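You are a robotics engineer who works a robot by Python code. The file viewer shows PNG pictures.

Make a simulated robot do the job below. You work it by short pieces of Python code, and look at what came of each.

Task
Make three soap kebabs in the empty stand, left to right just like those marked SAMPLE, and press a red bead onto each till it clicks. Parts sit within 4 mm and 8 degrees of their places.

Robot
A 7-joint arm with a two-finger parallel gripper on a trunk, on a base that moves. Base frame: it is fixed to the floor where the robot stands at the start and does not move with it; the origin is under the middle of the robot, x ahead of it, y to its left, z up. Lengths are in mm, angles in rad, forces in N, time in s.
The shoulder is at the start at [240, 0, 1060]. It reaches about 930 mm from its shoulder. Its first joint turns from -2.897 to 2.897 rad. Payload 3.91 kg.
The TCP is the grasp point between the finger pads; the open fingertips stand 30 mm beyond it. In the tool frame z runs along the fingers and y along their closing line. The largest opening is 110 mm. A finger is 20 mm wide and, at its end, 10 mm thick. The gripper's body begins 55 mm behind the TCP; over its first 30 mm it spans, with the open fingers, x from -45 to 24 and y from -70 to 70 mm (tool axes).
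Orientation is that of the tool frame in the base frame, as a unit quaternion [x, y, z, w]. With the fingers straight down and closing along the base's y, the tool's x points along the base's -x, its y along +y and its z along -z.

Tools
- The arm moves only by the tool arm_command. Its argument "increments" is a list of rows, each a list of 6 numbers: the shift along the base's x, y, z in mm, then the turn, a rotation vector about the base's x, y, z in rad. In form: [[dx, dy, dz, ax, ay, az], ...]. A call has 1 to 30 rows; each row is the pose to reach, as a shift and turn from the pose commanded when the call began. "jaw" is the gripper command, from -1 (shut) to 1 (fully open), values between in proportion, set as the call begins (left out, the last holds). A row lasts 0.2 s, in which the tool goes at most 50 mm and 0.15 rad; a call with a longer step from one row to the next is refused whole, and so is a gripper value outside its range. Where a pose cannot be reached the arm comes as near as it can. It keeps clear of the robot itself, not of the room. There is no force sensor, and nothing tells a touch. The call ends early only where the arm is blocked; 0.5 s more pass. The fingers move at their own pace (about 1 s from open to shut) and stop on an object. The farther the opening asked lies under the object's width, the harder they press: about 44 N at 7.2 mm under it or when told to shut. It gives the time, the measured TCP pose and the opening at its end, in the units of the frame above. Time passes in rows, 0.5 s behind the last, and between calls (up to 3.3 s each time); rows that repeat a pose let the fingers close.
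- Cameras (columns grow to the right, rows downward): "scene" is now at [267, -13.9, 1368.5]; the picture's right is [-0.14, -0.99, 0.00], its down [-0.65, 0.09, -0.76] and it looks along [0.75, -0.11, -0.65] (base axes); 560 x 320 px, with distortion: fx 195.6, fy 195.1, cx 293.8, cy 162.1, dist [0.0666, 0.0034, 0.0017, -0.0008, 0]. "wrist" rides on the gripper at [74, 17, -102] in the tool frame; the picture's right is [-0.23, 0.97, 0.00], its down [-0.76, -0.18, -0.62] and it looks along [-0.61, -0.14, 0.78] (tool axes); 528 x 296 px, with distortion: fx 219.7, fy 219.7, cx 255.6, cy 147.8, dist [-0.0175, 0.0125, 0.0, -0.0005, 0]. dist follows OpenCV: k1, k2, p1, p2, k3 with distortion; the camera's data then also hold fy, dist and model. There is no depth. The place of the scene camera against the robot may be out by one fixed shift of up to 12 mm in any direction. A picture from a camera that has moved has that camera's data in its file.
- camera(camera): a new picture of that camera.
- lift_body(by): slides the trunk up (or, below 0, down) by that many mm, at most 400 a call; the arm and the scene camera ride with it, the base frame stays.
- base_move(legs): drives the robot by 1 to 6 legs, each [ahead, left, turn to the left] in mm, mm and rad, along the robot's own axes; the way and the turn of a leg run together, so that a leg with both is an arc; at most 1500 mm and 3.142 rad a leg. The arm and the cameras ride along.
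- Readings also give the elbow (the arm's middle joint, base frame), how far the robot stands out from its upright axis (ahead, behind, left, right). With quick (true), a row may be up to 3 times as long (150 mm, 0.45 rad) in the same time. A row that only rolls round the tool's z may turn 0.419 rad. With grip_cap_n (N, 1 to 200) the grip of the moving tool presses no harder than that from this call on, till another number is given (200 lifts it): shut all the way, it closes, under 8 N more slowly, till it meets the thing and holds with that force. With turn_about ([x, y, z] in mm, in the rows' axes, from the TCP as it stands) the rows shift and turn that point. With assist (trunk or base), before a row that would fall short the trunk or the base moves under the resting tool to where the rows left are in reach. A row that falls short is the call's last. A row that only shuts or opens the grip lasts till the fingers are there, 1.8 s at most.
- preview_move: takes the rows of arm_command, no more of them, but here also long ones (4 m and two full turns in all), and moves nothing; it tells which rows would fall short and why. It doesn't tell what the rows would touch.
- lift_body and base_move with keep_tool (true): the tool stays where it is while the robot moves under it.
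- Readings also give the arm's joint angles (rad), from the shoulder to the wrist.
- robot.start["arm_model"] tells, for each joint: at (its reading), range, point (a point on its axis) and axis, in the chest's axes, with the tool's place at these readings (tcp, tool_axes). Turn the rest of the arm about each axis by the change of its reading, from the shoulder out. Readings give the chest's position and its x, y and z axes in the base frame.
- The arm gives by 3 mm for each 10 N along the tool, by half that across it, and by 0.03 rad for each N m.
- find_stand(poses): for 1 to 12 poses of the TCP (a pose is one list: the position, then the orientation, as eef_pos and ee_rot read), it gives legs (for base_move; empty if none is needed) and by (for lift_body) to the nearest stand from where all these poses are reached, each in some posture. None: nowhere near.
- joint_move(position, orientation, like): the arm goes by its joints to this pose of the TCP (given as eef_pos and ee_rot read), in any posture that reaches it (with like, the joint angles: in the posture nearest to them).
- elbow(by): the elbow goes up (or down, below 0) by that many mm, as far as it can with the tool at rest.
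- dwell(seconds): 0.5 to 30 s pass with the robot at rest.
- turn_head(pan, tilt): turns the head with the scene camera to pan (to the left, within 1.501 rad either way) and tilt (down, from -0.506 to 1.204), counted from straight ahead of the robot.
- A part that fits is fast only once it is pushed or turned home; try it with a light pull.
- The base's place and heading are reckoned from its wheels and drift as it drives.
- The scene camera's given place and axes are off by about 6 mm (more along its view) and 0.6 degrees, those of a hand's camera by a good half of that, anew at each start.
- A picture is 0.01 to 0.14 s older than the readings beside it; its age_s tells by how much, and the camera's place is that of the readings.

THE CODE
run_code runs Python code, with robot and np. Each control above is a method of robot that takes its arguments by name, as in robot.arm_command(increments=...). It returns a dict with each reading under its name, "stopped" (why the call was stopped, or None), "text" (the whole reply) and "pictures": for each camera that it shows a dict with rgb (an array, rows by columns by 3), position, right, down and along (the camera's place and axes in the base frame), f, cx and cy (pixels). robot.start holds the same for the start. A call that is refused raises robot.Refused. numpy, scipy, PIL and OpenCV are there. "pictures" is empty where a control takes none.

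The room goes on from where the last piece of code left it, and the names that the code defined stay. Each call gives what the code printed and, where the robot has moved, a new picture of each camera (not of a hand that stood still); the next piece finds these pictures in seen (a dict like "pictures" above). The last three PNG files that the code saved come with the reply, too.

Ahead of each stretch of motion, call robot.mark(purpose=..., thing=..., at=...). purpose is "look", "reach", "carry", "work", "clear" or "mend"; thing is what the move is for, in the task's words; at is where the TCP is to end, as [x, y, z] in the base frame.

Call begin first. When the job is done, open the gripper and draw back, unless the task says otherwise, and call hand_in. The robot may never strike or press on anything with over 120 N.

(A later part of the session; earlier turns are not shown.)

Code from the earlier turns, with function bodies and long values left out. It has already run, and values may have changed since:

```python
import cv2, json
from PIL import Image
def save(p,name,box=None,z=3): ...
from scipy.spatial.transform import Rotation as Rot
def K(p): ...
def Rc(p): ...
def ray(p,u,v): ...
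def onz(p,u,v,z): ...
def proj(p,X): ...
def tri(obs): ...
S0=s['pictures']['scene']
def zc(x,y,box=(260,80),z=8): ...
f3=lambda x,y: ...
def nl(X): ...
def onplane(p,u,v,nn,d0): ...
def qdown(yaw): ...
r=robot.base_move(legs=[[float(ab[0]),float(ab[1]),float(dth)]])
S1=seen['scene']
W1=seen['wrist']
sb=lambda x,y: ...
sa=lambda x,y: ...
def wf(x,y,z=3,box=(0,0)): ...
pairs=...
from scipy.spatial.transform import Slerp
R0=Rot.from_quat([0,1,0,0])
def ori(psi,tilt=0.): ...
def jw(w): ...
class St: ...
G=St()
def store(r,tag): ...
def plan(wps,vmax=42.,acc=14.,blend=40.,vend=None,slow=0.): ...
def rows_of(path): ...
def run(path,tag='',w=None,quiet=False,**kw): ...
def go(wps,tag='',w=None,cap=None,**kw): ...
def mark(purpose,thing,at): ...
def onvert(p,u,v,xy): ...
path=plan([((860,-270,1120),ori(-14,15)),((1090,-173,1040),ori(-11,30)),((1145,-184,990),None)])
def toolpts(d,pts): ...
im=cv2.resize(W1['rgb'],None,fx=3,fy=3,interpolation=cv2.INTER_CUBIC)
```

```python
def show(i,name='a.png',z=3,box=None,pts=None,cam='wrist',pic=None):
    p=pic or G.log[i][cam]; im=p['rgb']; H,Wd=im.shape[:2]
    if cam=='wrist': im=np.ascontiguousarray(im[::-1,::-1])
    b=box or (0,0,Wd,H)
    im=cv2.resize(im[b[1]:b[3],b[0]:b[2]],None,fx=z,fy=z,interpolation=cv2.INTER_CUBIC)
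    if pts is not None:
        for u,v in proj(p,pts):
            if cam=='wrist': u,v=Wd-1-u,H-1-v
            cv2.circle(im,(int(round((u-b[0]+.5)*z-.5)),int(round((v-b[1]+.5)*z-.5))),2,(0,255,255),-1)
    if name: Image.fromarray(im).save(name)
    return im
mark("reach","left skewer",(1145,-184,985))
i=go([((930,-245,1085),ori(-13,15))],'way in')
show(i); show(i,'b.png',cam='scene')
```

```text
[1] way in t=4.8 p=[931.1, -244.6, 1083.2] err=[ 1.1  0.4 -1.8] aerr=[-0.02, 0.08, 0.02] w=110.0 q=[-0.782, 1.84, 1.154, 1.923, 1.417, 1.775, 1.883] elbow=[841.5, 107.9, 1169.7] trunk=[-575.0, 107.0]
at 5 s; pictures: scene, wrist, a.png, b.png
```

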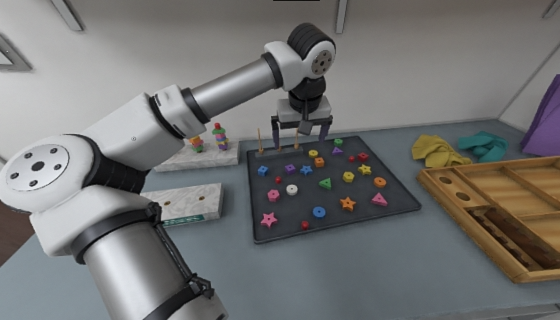

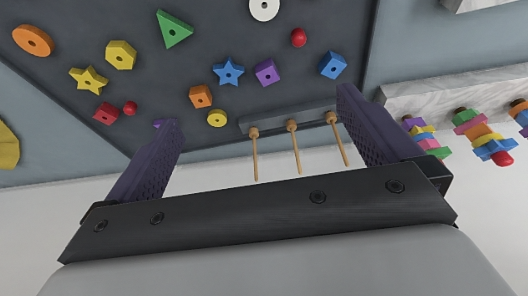

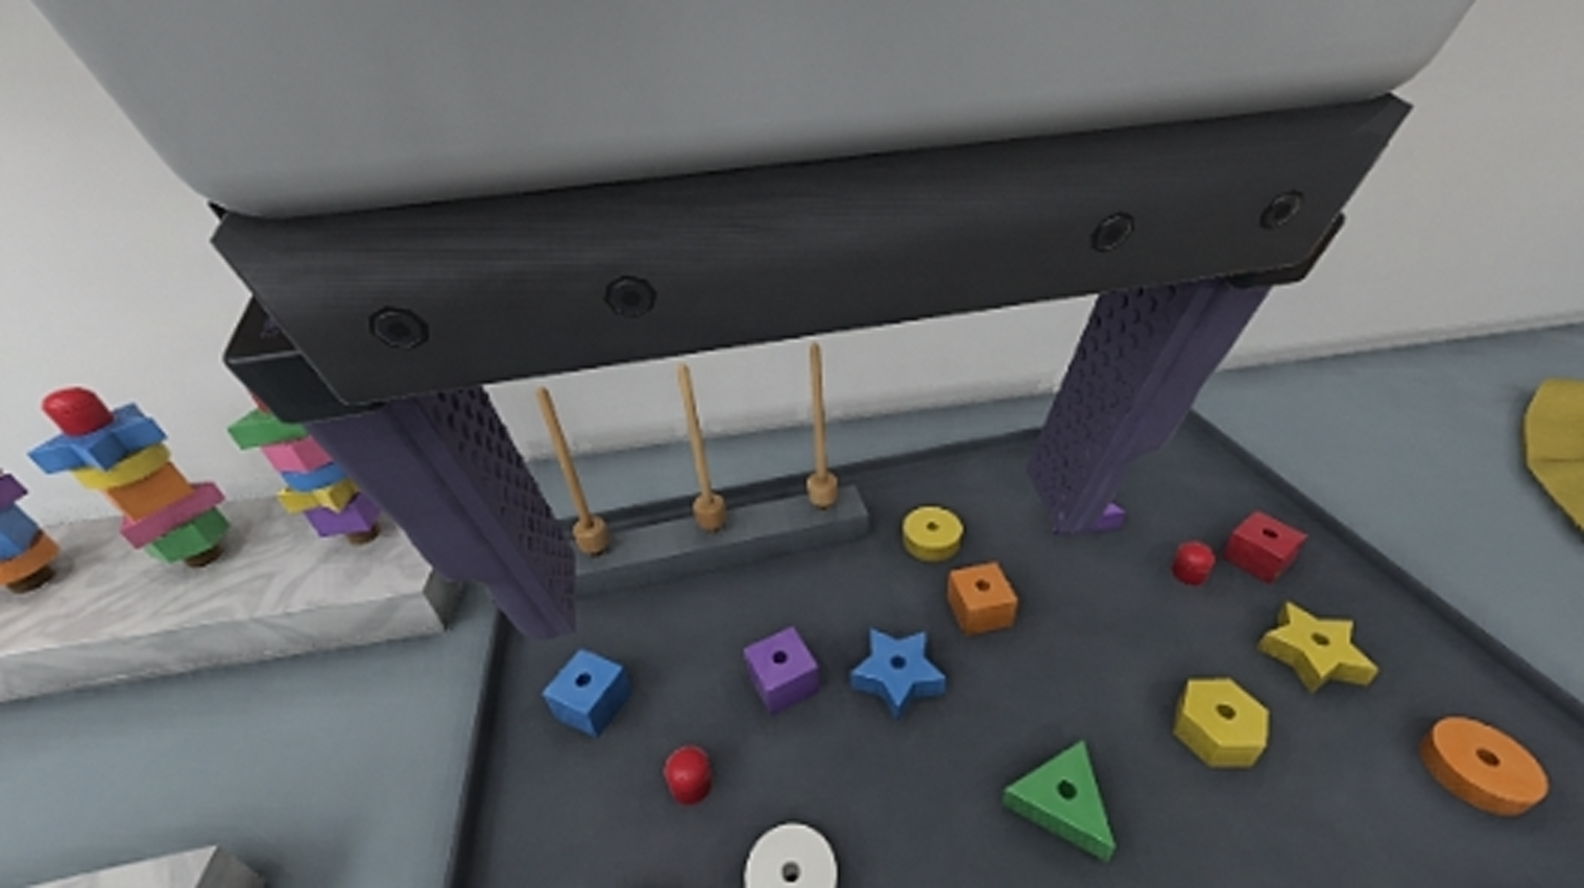

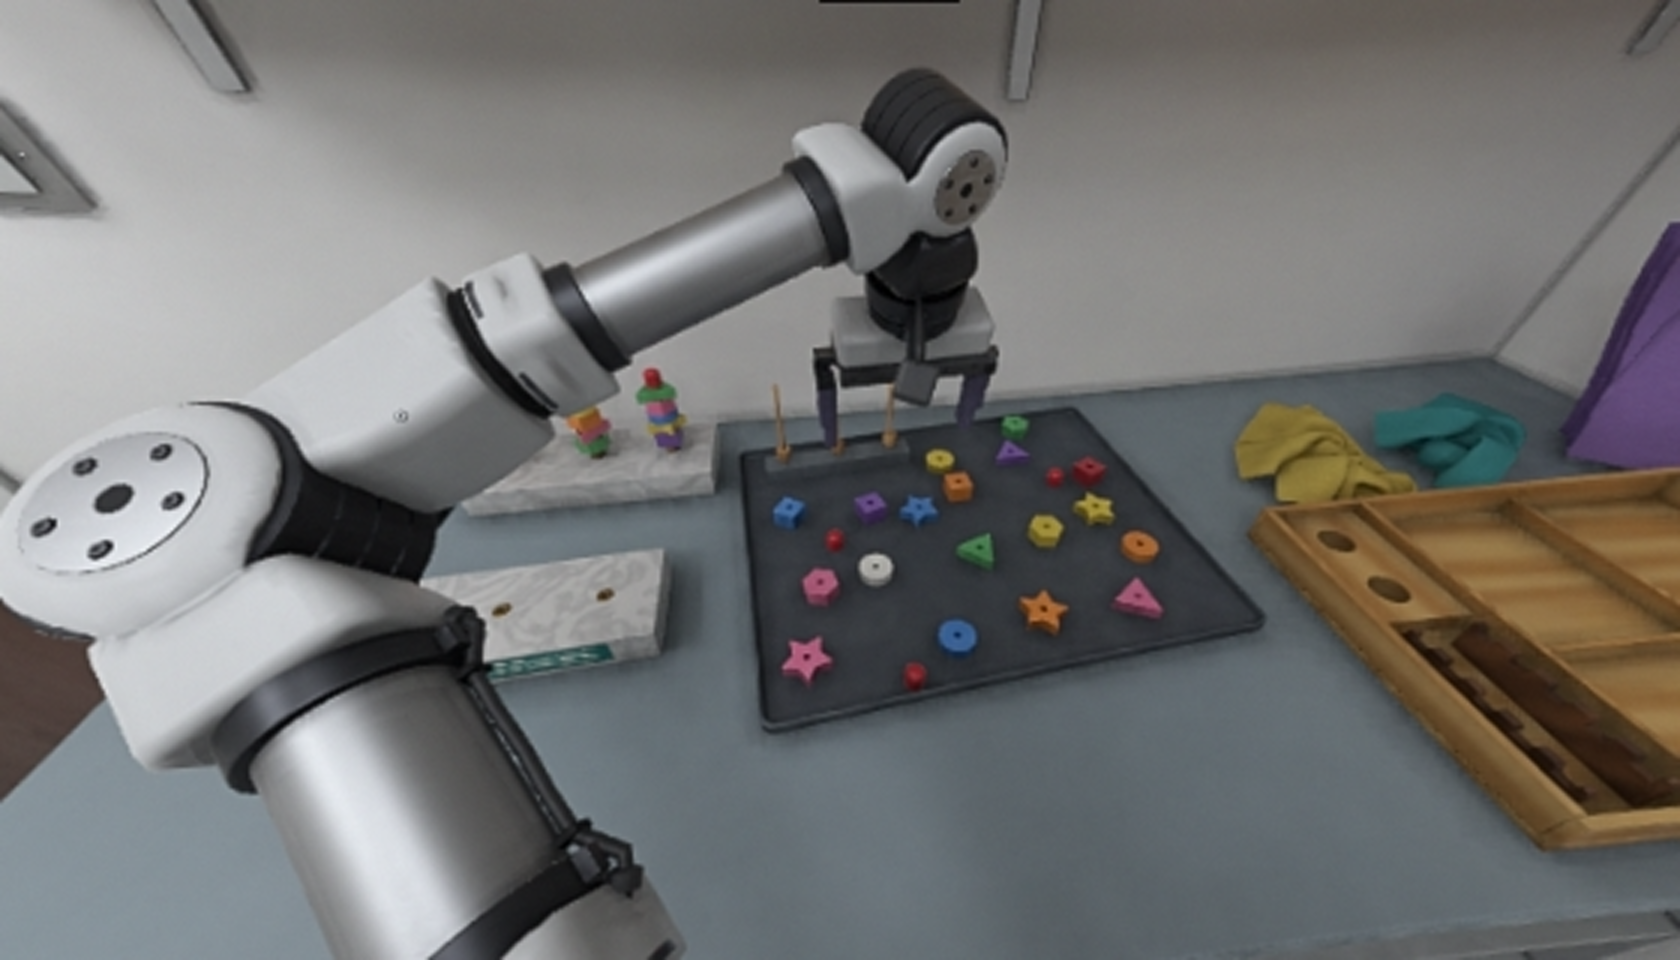

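```python
show(1,'a.png',z=8,box=(0,110,170,250))
show(1,'b.png',z=10,box=(140,110,260,185),cam='scene')
W2=G.log[1]['wrist'];S2=G.log[1]['scene']
pairs={'blue star':((898,662),(551,408)),'green tri':((1067,790),(626,469)),'yellow hex':((1226,712),(736,429)),'yellow star':((1320,640),(820,390)),'orange disc':((1488,757),(871,447)),'bead2':((1193,563),(775,349))}
for k,(a,b) in pairs.items():
    X,e=tri([(W2,*wf(*a)),(W1,*wf(*b))]);print(k,X,e)
for a,b in [((542,390),(776,386)),((815,344),(891,383)),((590,532),(783,450)),((822,487),(889,437))]:
    print(tri([(W2,*wf(*a)),(S2,*f3(*b))]))
```

```text
blue star [1009.3 -313.4  872.5] [0.3, 0.3]
green tri [ 922.4 -344.2  872.2] [0.3, 0.3]
yellow hex [ 915.2 -430.3  874.9] [0.3, 0.3]
yellow star [ 921.5 -508.   871. ] [0.1, 0.1]
orange disc [ 852.7 -512.8  869.5] [0.3, 0.3]
bead2 [ 989.8 -502.4  864.1] [1.1, 1.1]
(array([1177.6, -192.2,  985. ]), [1.5, 1.5])
(array([1042.1, -289.4, 1042.9]), [4.2, 4.2])
(array([1170.7, -189.7,  888.6]), [3.7, 3.7])
(array([1103. , -316. ,  919.3]), [2.9, 2.9])
at 5 s; pictures: a.png, b.png
```

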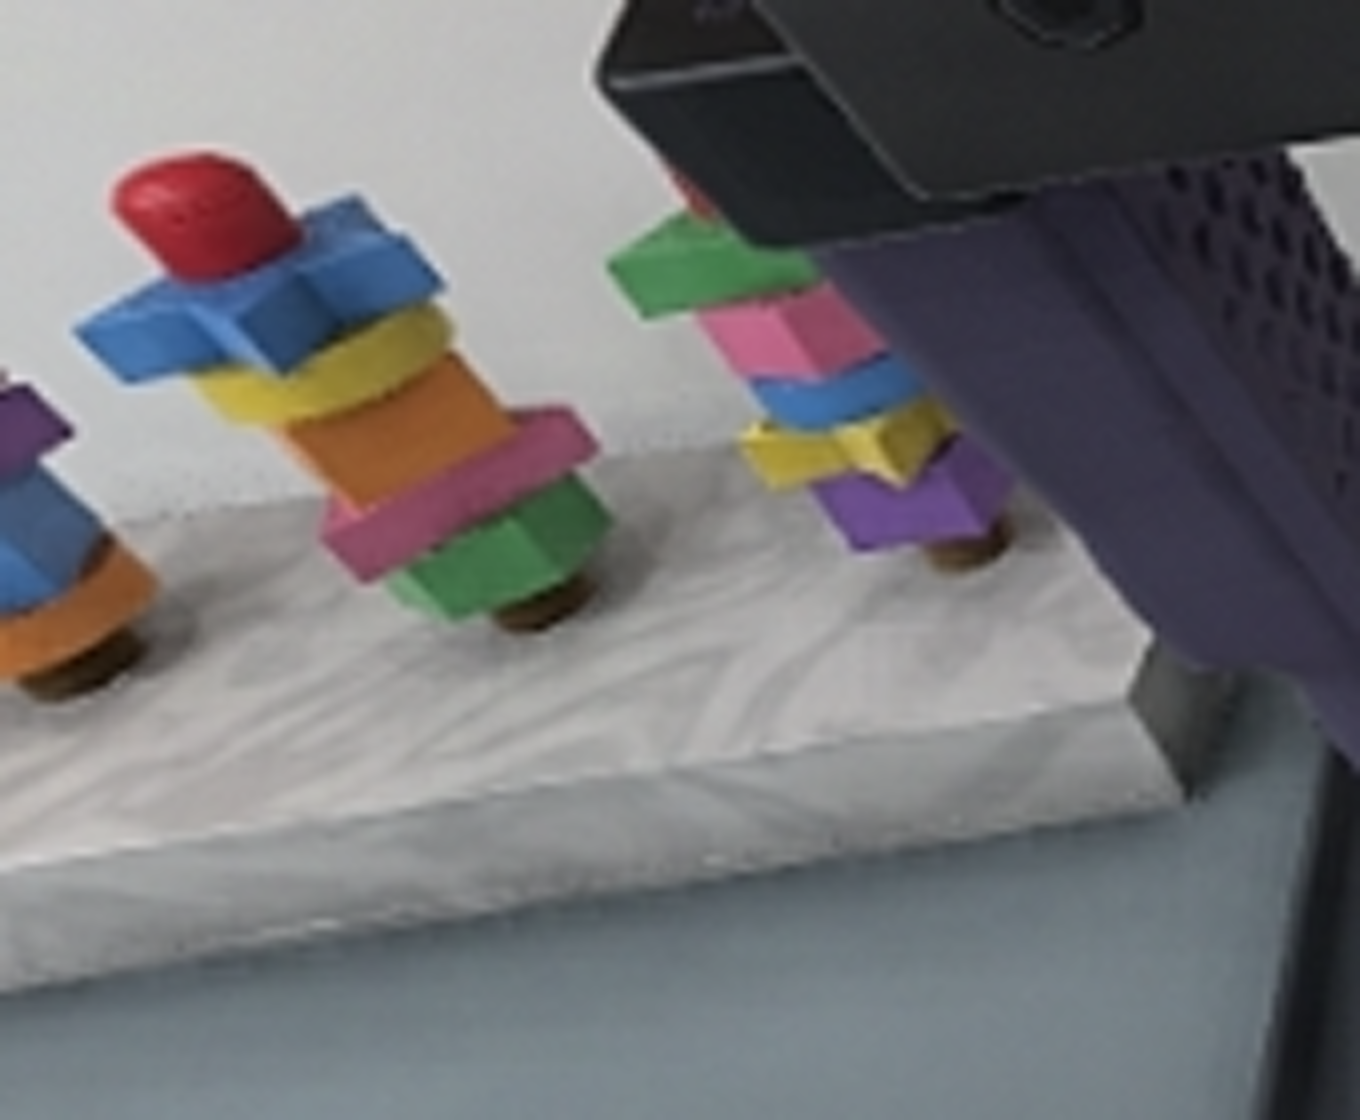

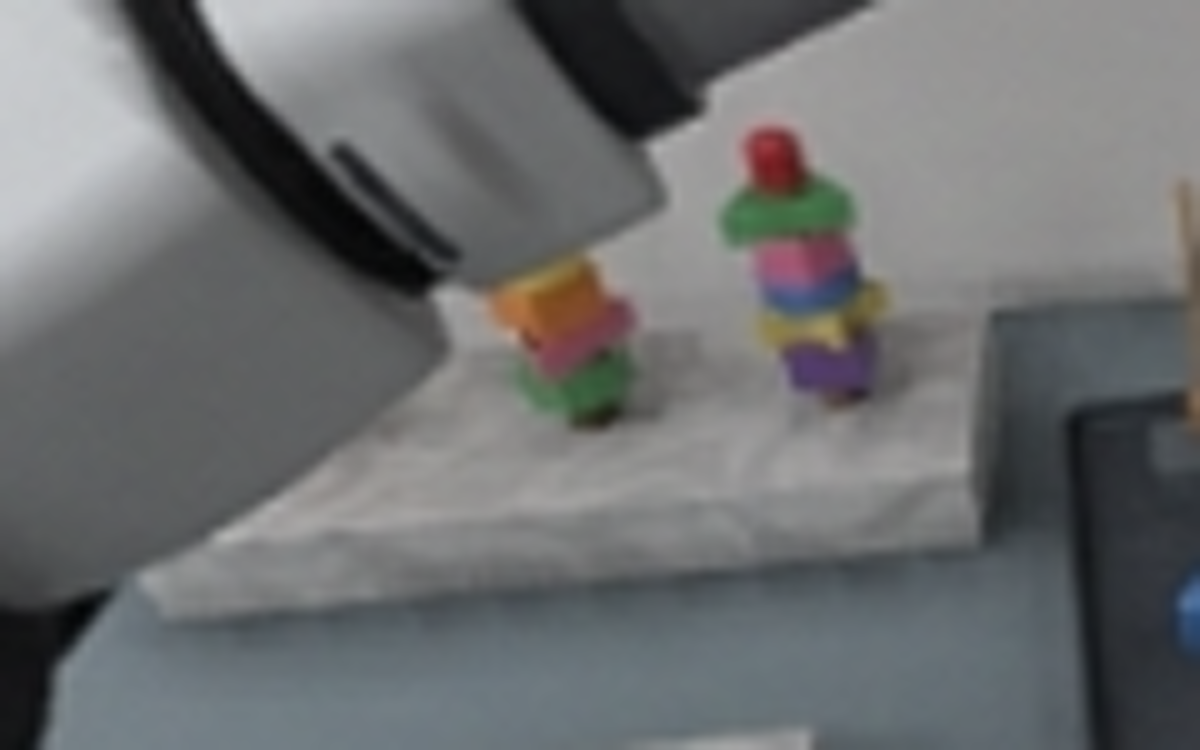

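```python
mark("look","kebabs marked SAMPLE",G.p)
r=robot.turn_head(pan=0.0,tilt=0.1)
print(r['text']); 
p=r['pictures'].get('scene') or robot.camera(camera='scene')['pictures']['scene']
Sup=p; save(p,'a.png',z=3)
```

```text
clock: 6.2
eef_pos: [930.9, -244.7, 1083.4]
ee_rot: [0.112, 0.985, -0.014, 0.13]
width: 110.0
joint angles: [-0.782, 1.84, 1.154, 1.923, 1.417, 1.775, 1.881]
elbow: [838.0, 106.6, 1170.3]
trunk travel left (down, up): [-575.0, 107.0]
robot x, y, heading: [289.4, 43.7, -0.293]
stands out: [725.0, 340.0, 340.0, 340.0]
chest position: [427.1, 4.7, 1060.3]
chest axes: [[0.9578, -0.2873, 0.0], [0.2873, 0.9578, 0.0], [0.0, 0.0, 1.0]]
head pan, tilt: [0.0, 0.098]
at 6 s; pictures: scene, wrist, a.png
```

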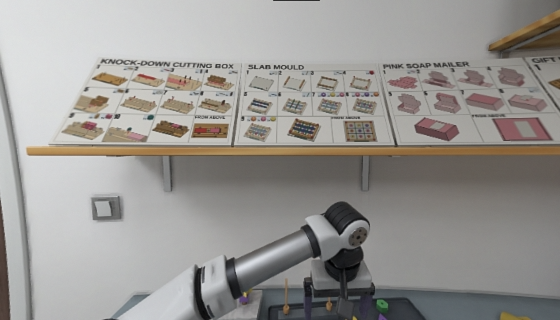

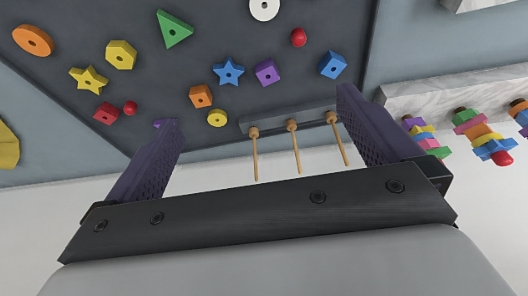

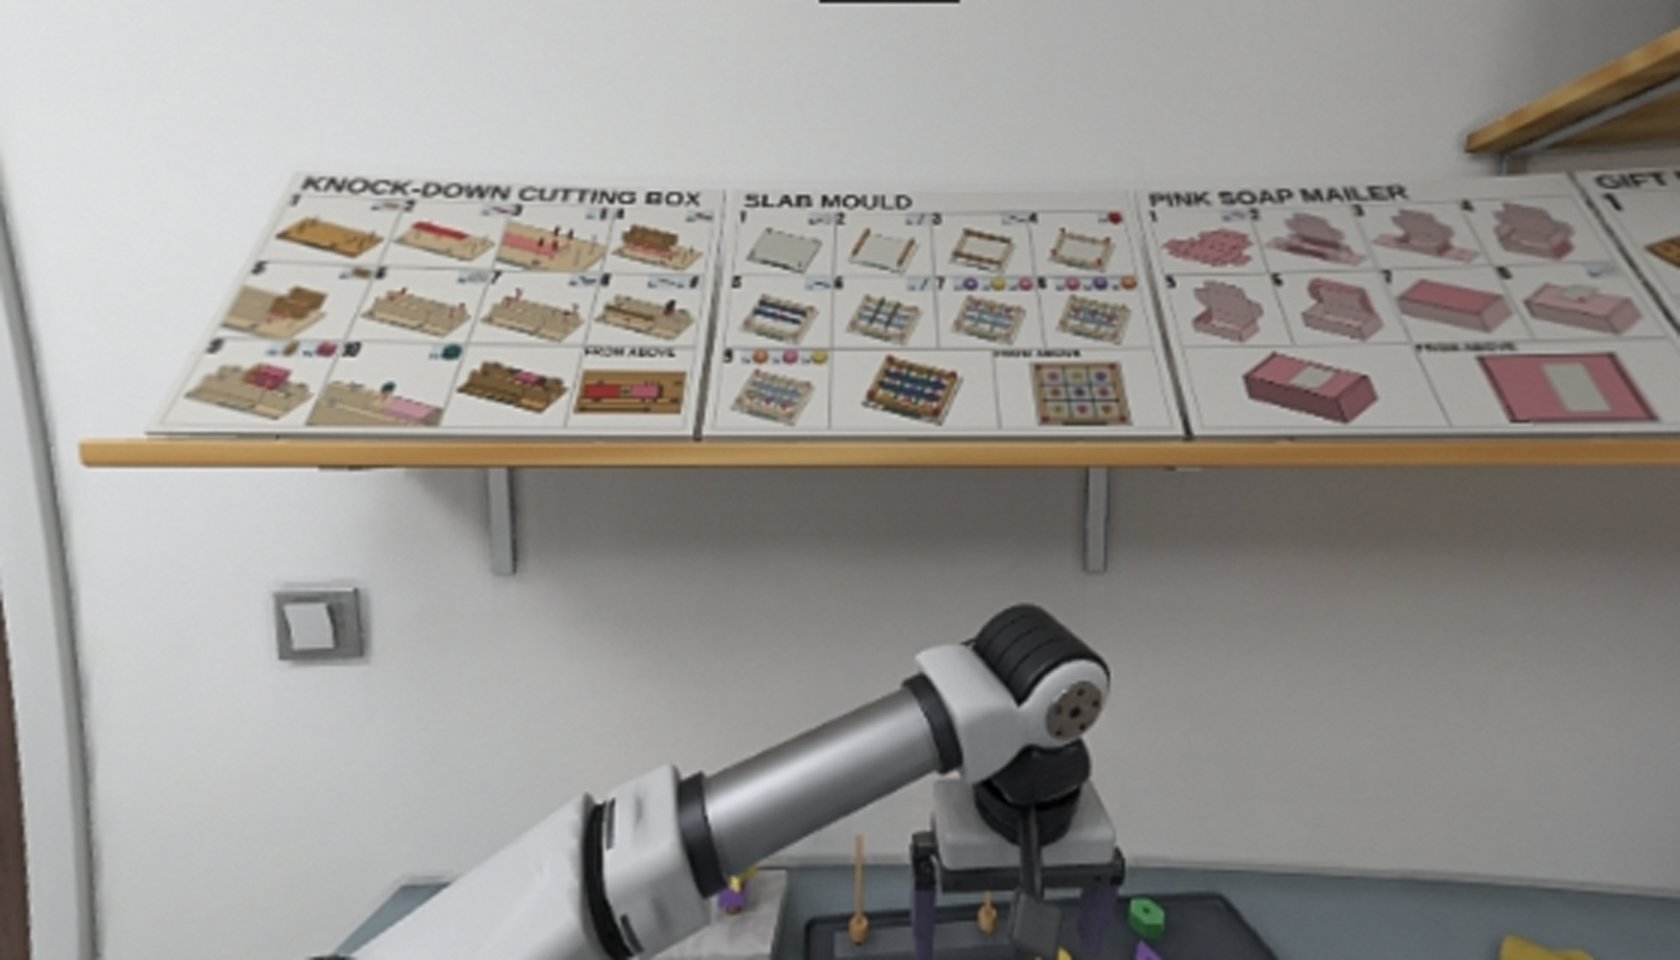

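```python
r=robot.turn_head(pan=-0.95,tilt=0.35)
p=r['pictures'].get('scene') or robot.camera(camera='scene')['pictures']['scene']
Sright=p; save(p,'a.png',z=3)
r=robot.turn_head(pan=0.1,tilt=0.75)
p=r['pictures'].get('scene') or robot.camera(camera='scene')['pictures']['scene']
S3=p; save(p,'b.png',z=3)
```

```text
at 10 s; pictures: scene, wrist, a.png, b.png
```

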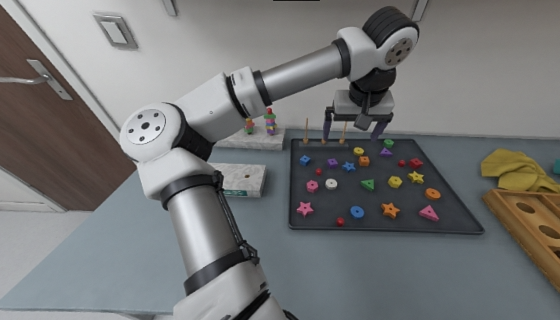

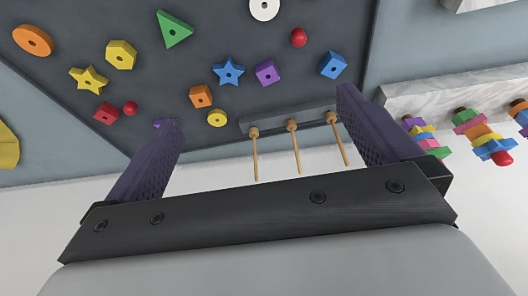

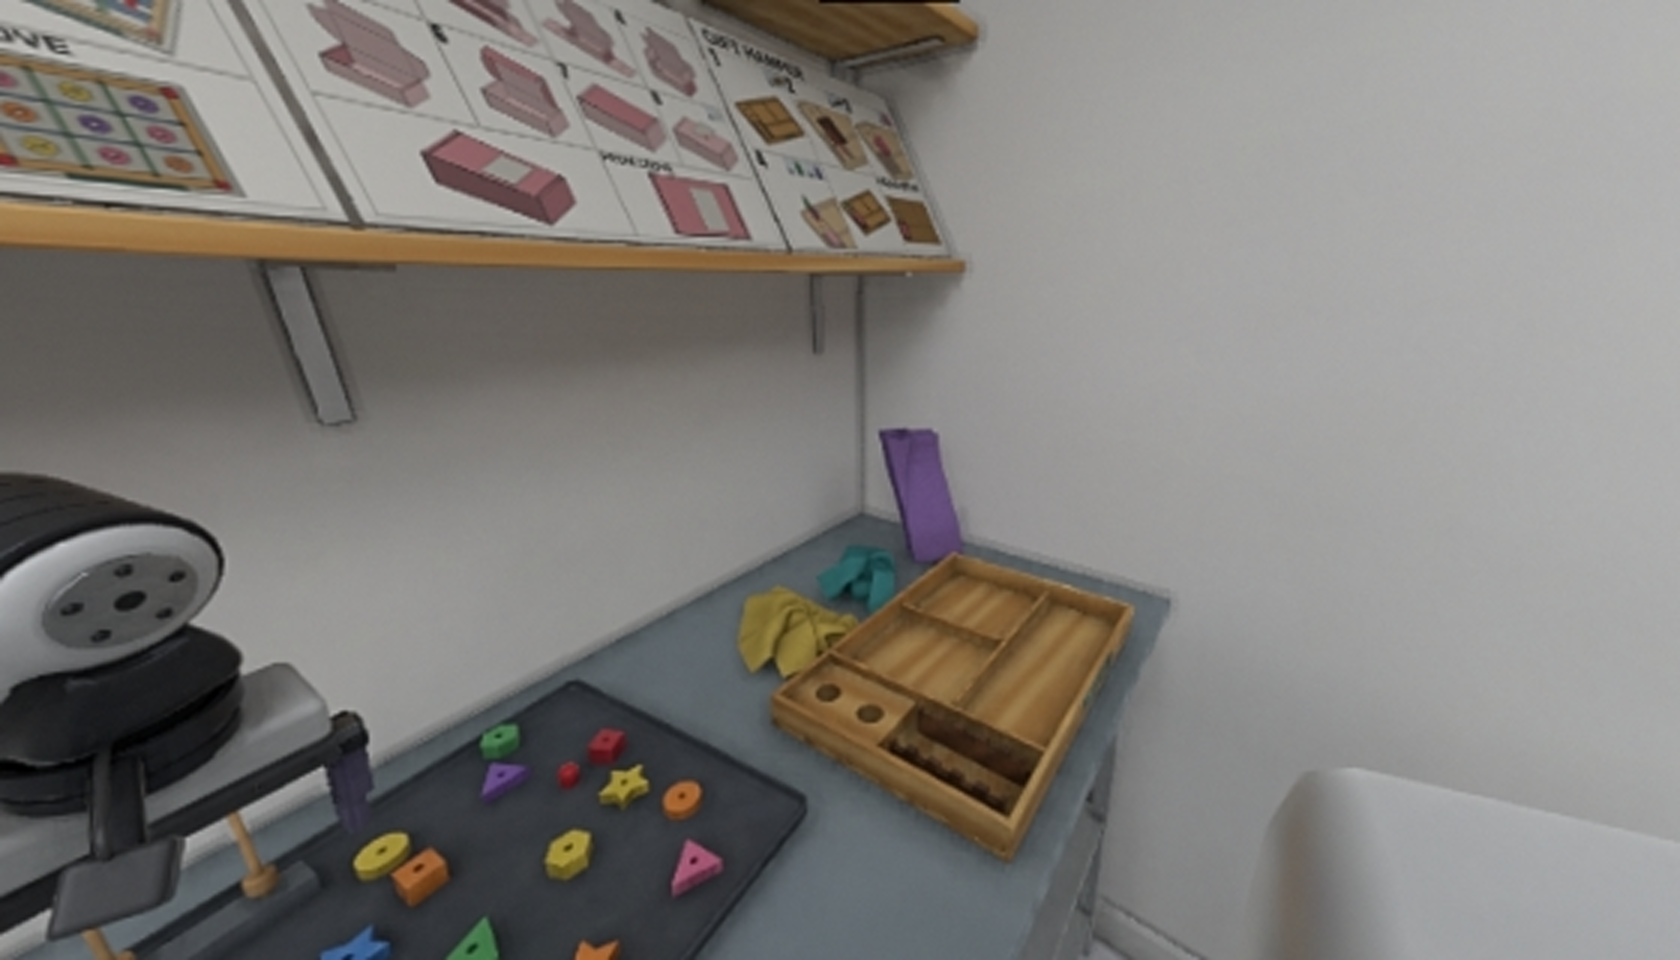

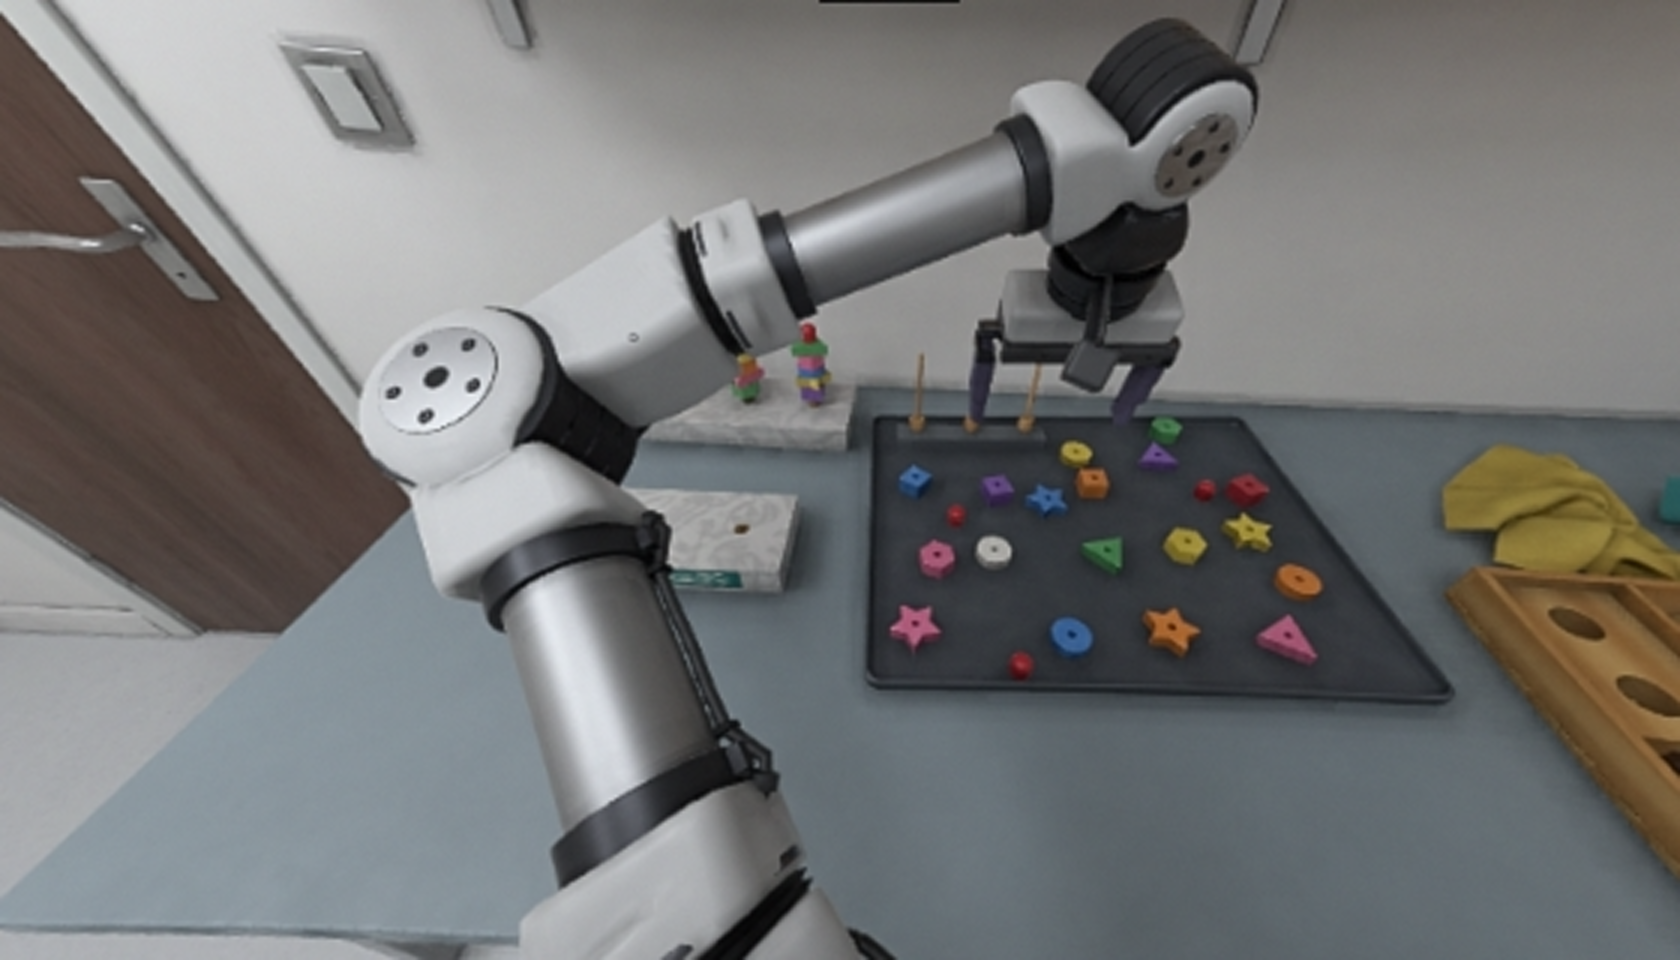

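```python
show(1,'a.png',z=10,box=(170,105,300,205))
for z in (880,885,890):
    out=[]
    for c,t in [((591,535),(542,388)),((709,511),(683,365)),((822,489),(815,343))]:
        X=onz(W2,*wf(*c),z); T=onvert(W2,*wf(*t),X); out.append((X,T))
    print(z,out)
print('rack front edge', [onz(W2,*wf(*q),860) for q in [(869,537),(590,590)]], onvert(W2,*wf(869,517),onz(W2,*wf(869,537),860)))
for q in [(583,680),(780,657),(982,585),(932,526)]: print([onz(W2,*wf(*q),z) for z in (870,880)])
```

```text
880 [(array([1172.2, -190.4,  880. ]), array([1172.3, -192.4,  987.3])), (array([1156.9, -262.8,  880. ]), array([1156.5, -265. ,  987.1])), (array([1140.6, -335.5,  880. ]), array([1140. , -336.8,  987.7]))]
885 [(array([1166.4, -190.6,  885. ]), array([1166.4, -192.6,  990.4])), (array([1151.4, -261.8,  885. ]), array([1150.9, -263.9,  990.2])), (array([1135.3, -333.2,  885. ]), array([1134.7, -334.5,  990.8]))]
890 [(array([1160.5, -190.8,  890. ]), array([1160.6, -192.8,  993.5])), (array([1145.8, -260.7,  890. ]), array([1145.4, -262.8,  993.3])), (array([1130. , -330.8,  890. ]), array([1129.4, -332.1,  993.9]))]
rack front edge [array([1104.8, -350.4,  860. ]), array([1147.2, -180. ,  860. ])] [1104.7 -350.5  877.6]
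[array([1077.2, -166.3,  870. ]), array([1069.1, -167.6,  880. ])]
[array([1042.2, -262.1,  870. ]), array([1035.3, -260.1,  880. ])]
[array([1031.9, -382.8,  870. ]), array([1025.4, -376.7,  880. ])]
[array([1085.4, -384.8,  870. ]), array([1077.1, -378.7,  880. ])]
at 10 s; pictures: a.png
```

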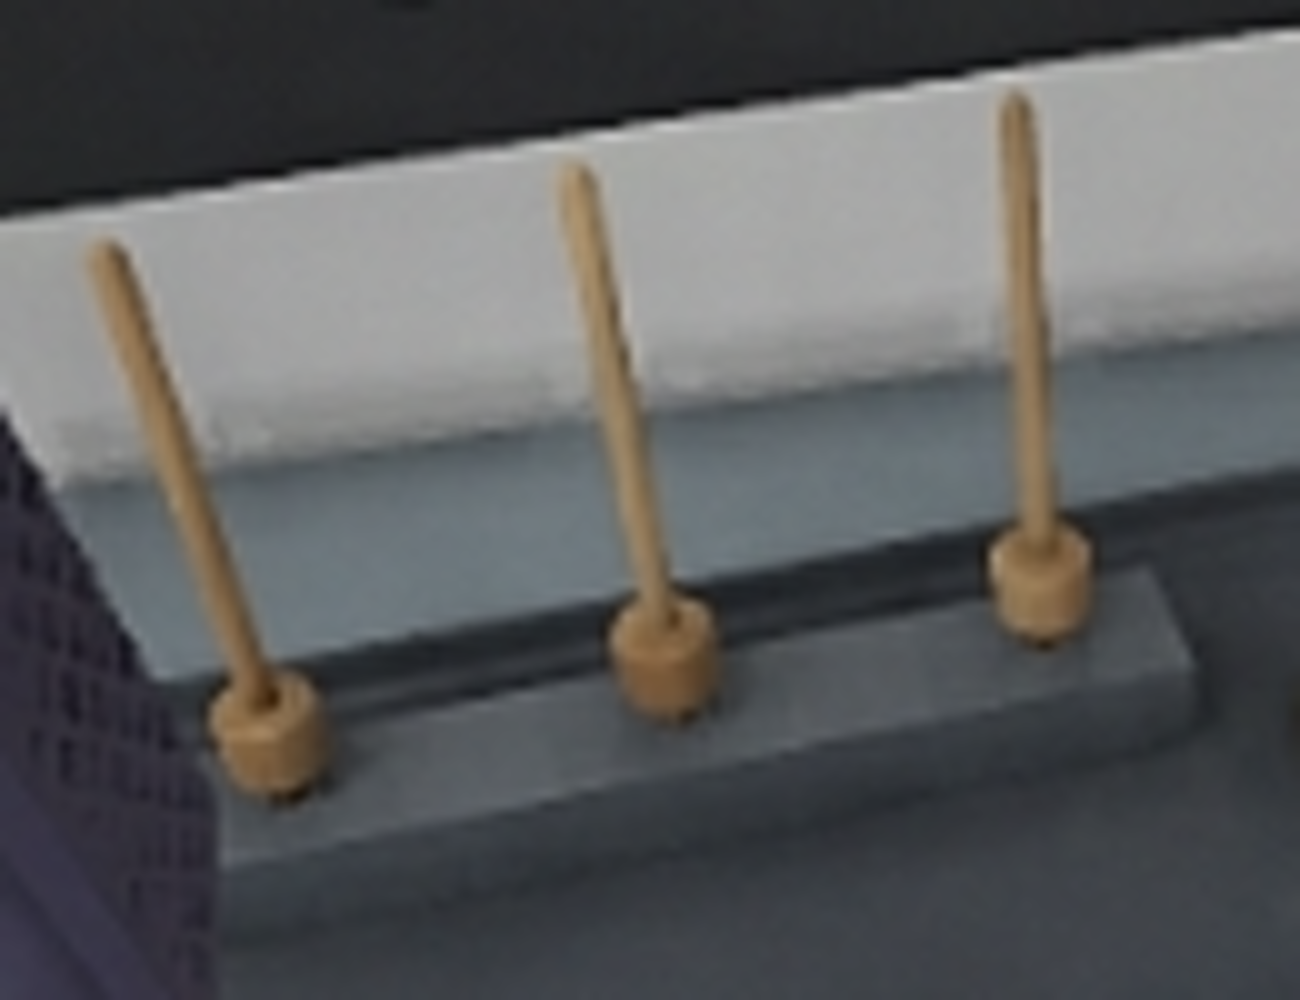

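```python
mark("reach","left skewer",(1152,-190,960))
i=go([((1105,-181,1005),ori(-11,30))],'pre skewer1',w=44)
show(i)
```

```text
[2] pre skewer1 t=11.6 p=[1104.7, -180.4, 1004.1] err=[-0.3  0.6 -0.9] aerr=[0.17, -0.18, 0.12] w=44.1 q=[-0.897, 1.691, 1.356, 1.751, 1.847, 1.461, 2.176] elbow=[836.3, 151.3, 1109.2] trunk=[-575.0, 107.0]
at 12 s; pictures: scene, wrist, a.png
```

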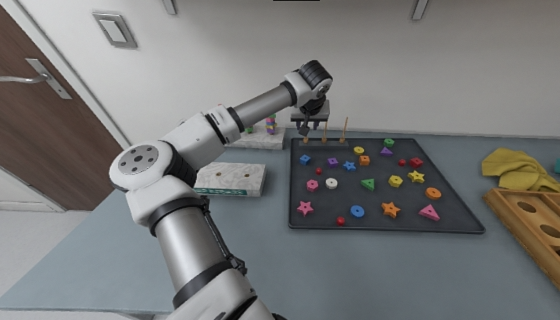

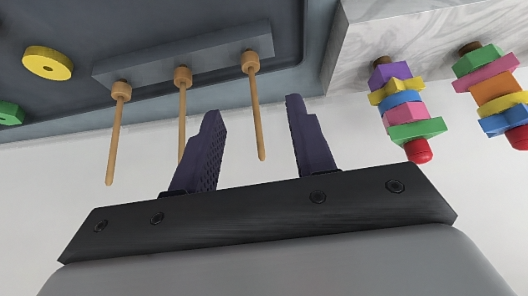

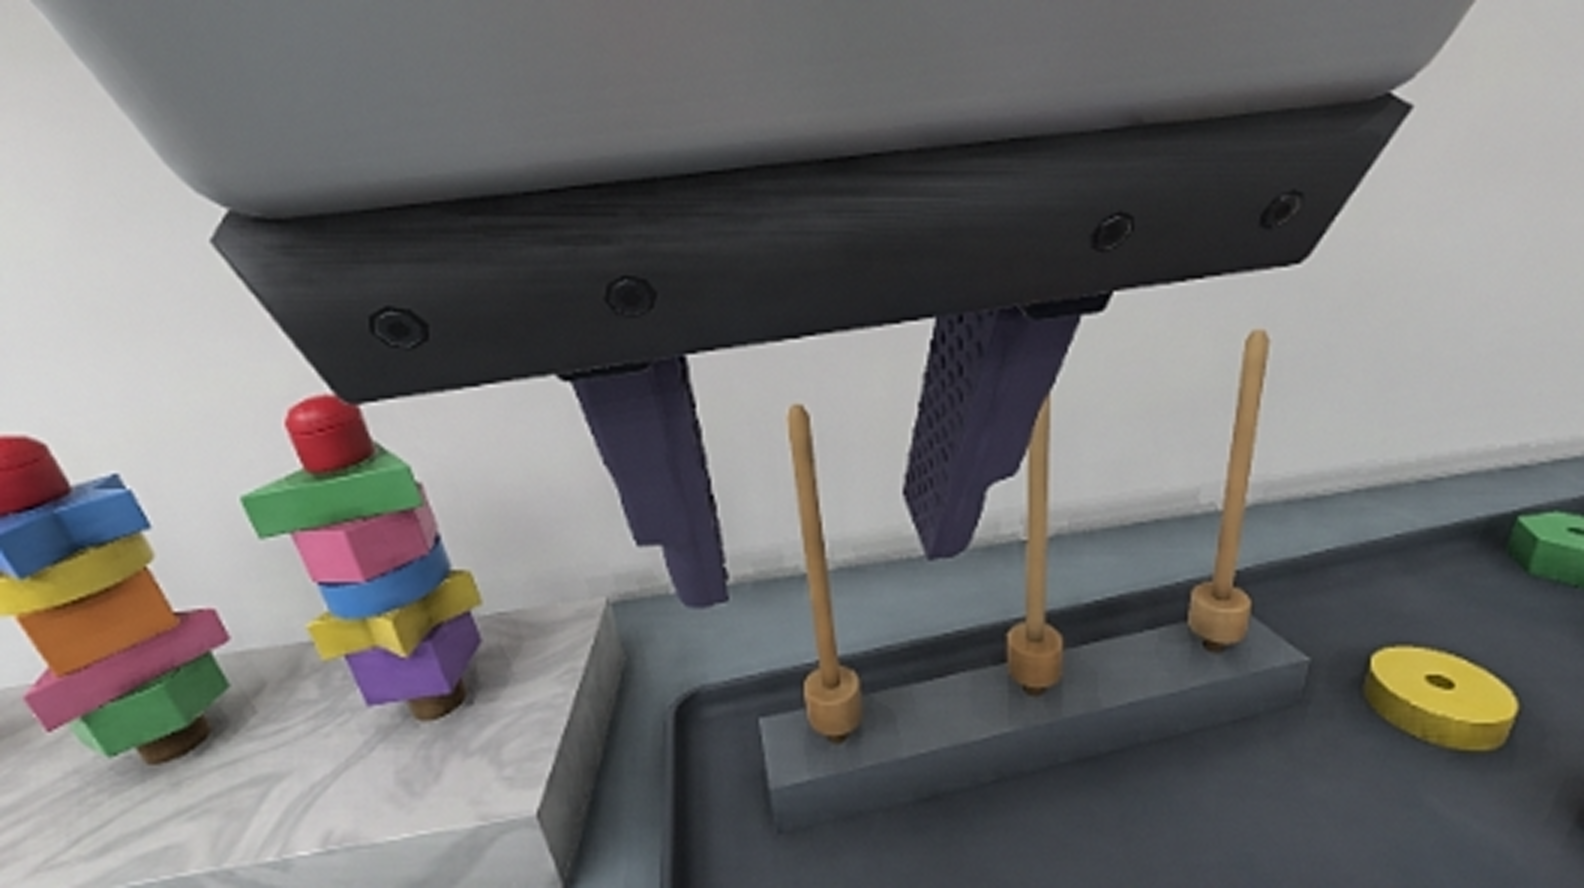

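```python
np.set_printoptions(precision=2,suppress=True,linewidth=150)
for d in G.log:
    w_=d['wrist']; print(d['R'].inv().apply(w_['position']-d['p']), np.round(d['R'].inv().as_matrix()@Rc(w_),4).T.tolist())
W3=G.log[2]['wrist']
z10=lambda x,y: wf(x,y,10,(170,105))
for a,b in [((797,404),(103,238)),((1258,329),(1014,90)),((829,684),(262,698)),((1036,638),(660,620)),((1223,597),(1040,545)),((1308,660),(1193,665))]:
    print(tri([(W3,*wf(*a)),(W2,*z10(*b))]))
print(tri([(W3,*wf(1440,682)),(W2,*wf(932,526))]))
show(2,'a.png',z=10,box=(240,125,370,260))
show(2,'b.png',z=8,box=(0,120,175,270))
print(robot.camera(camera='wrist')['pictures']['wrist']['position'],W3['position'])
```

```text
[  72.75   18.08 -101.  ] [[-0.2271, 0.974, 0.0007], [-0.7617, -0.1771, -0.6232], [-0.6067, -0.142, 0.7821]]
[  73.68   19.51 -102.86] [[-0.2272, 0.9739, 0.0019], [-0.7616, -0.1764, -0.6236], [-0.607, -0.1431, 0.7817]]
[  73.02   18.31 -102.01] [[-0.2278, 0.9737, 0.0016], [-0.762, -0.1772, -0.6229], [-0.6063, -0.1432, 0.7822]]
(array([1149.24, -192.59, 1001.46]), [0.7, 0.7])
(array([1124.87, -329.1 ,  998.65]), [1.0, 1.0])
(array([1154.08, -191.93,  905.04]), [0.7, 0.7])
(array([1137.38, -259.7 ,  906.69]), [0.8, 0.8])
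(array([1124.14, -328.44,  905.06]), [0.6, 0.6])
(array([1105.9 , -350.05,  881.02]), [1.3, 1.3])
(array([1084.2 , -383.71,  873.4 ]), [1.3, 1.3])
[ 995.8 -141.  1055.7] [ 995.8 -141.  1055.7]
at 12 s; pictures: a.png, b.png
```

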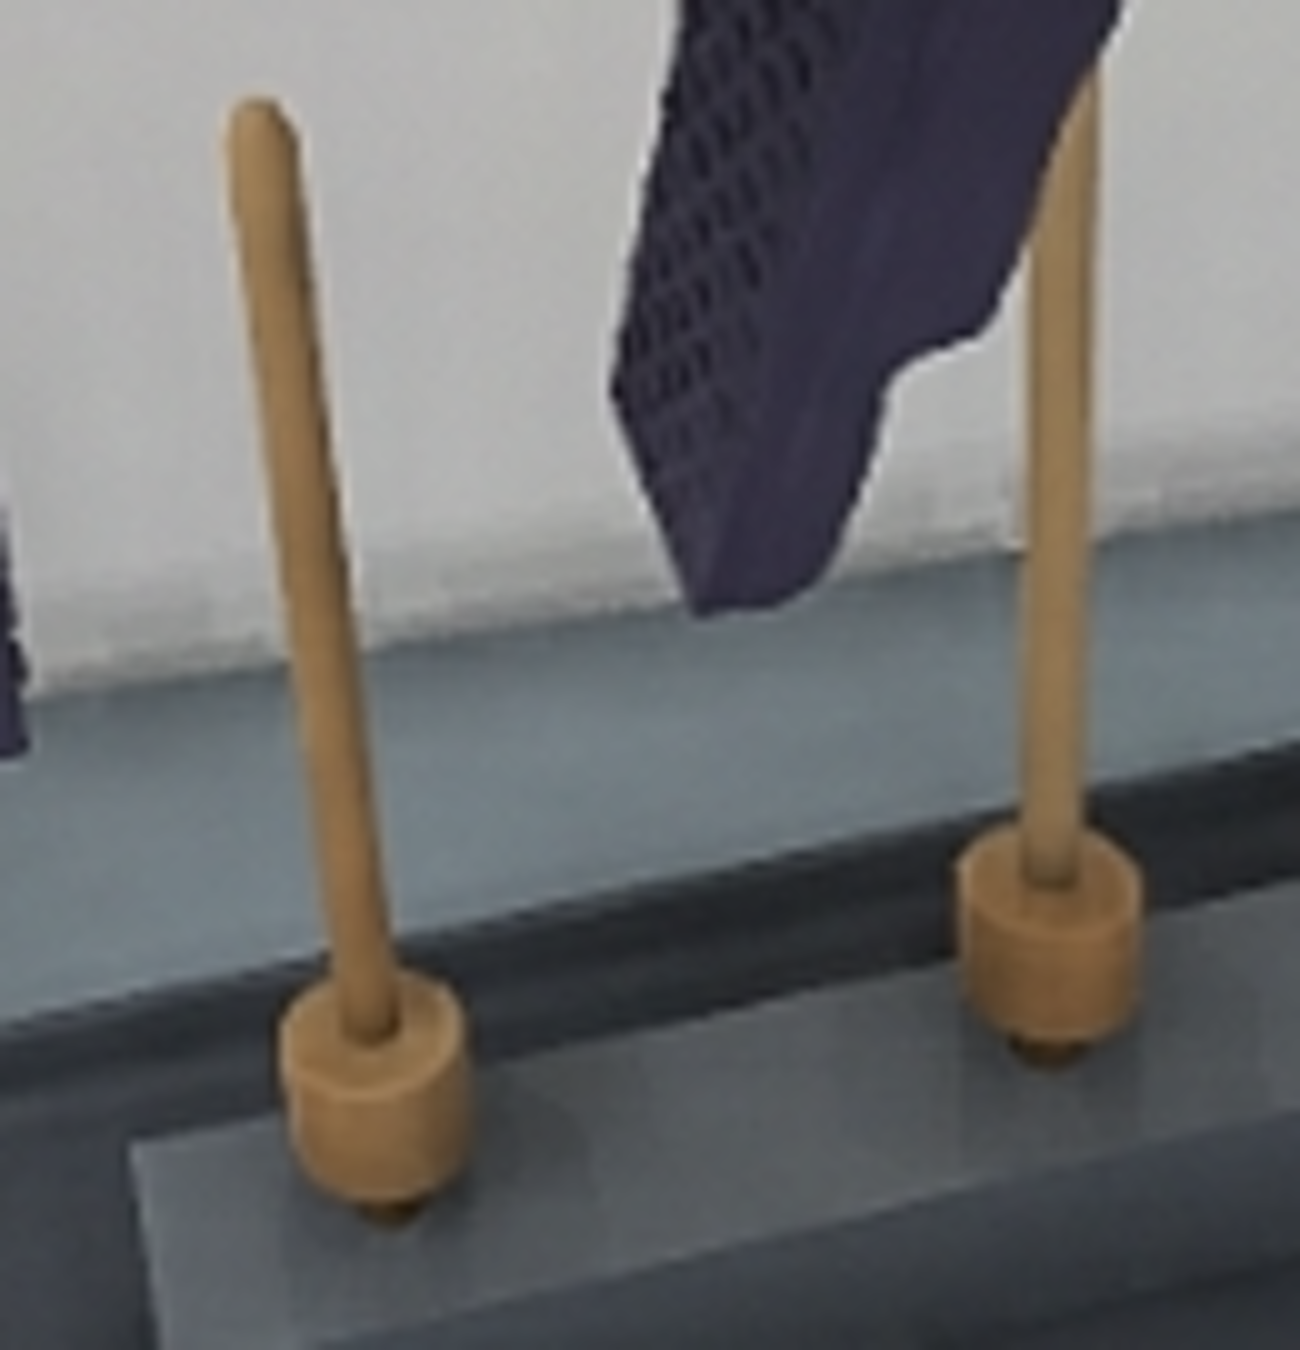

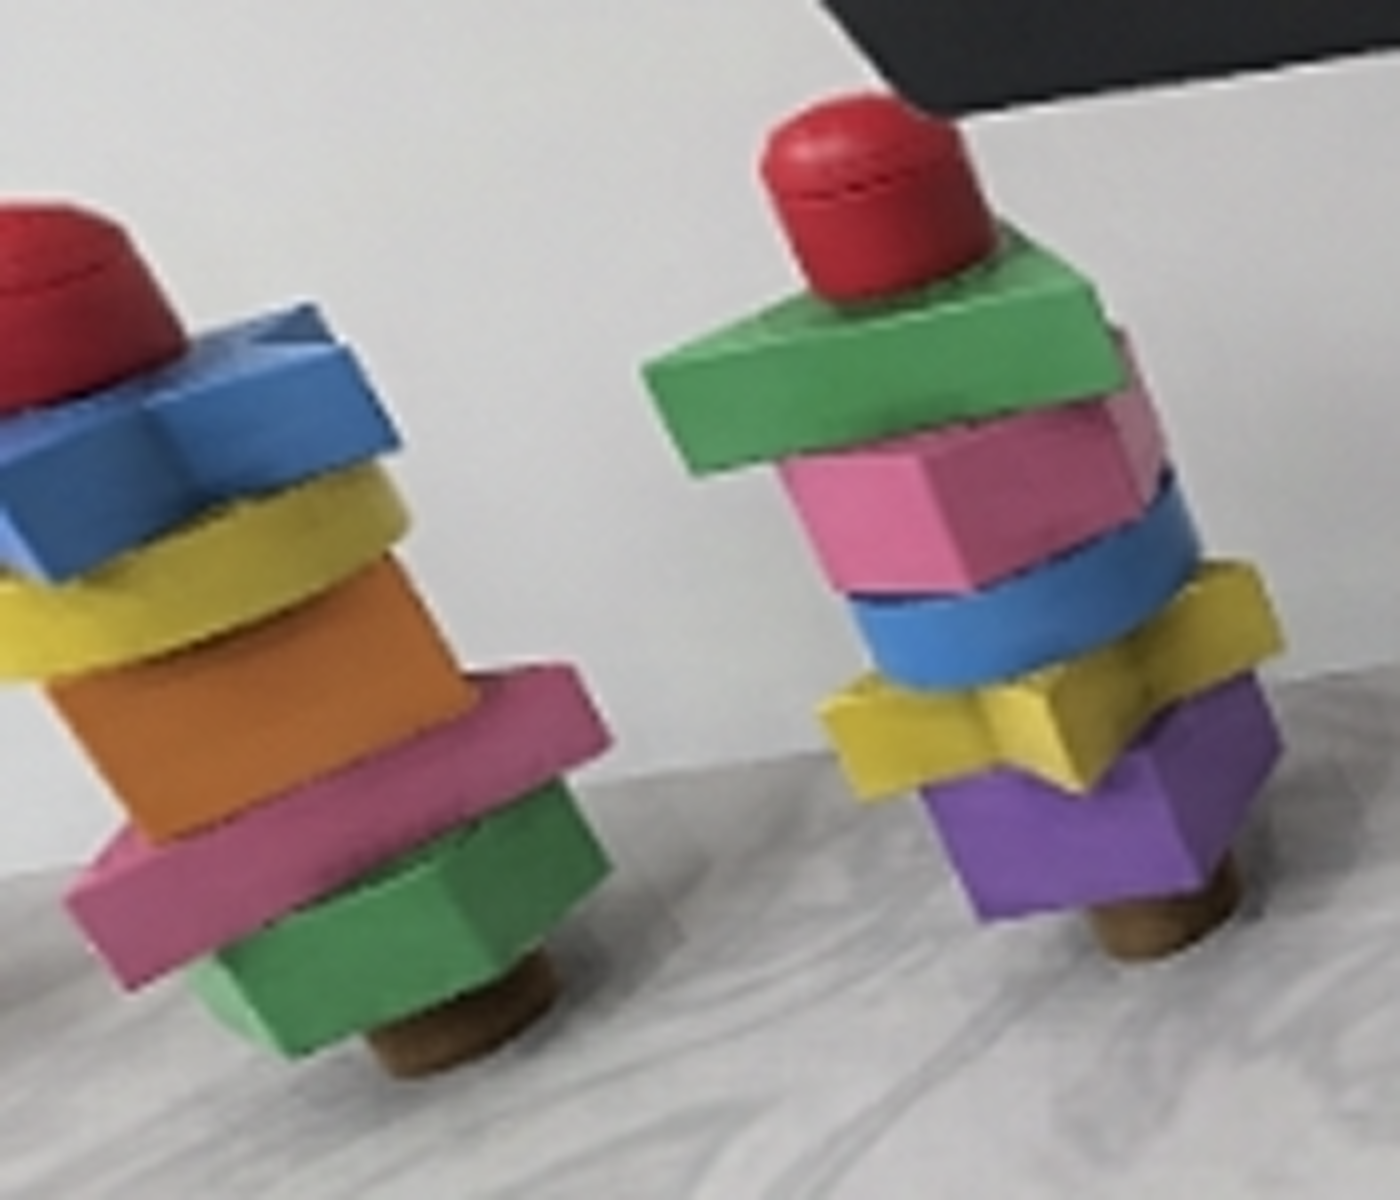

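```python
import time
from scipy.ndimage import map_coordinates, gaussian_filter, gaussian_filter1d
from matplotlib.path import Path as _P
```

```text
Traceback (most recent call last):
  File "code17", line 4, in <module>
    from matplotlib.path import Path as _P
ModuleNotFoundError: No module named 'matplotlib'
at 12 s; pictures: none, as the robot has not moved
```

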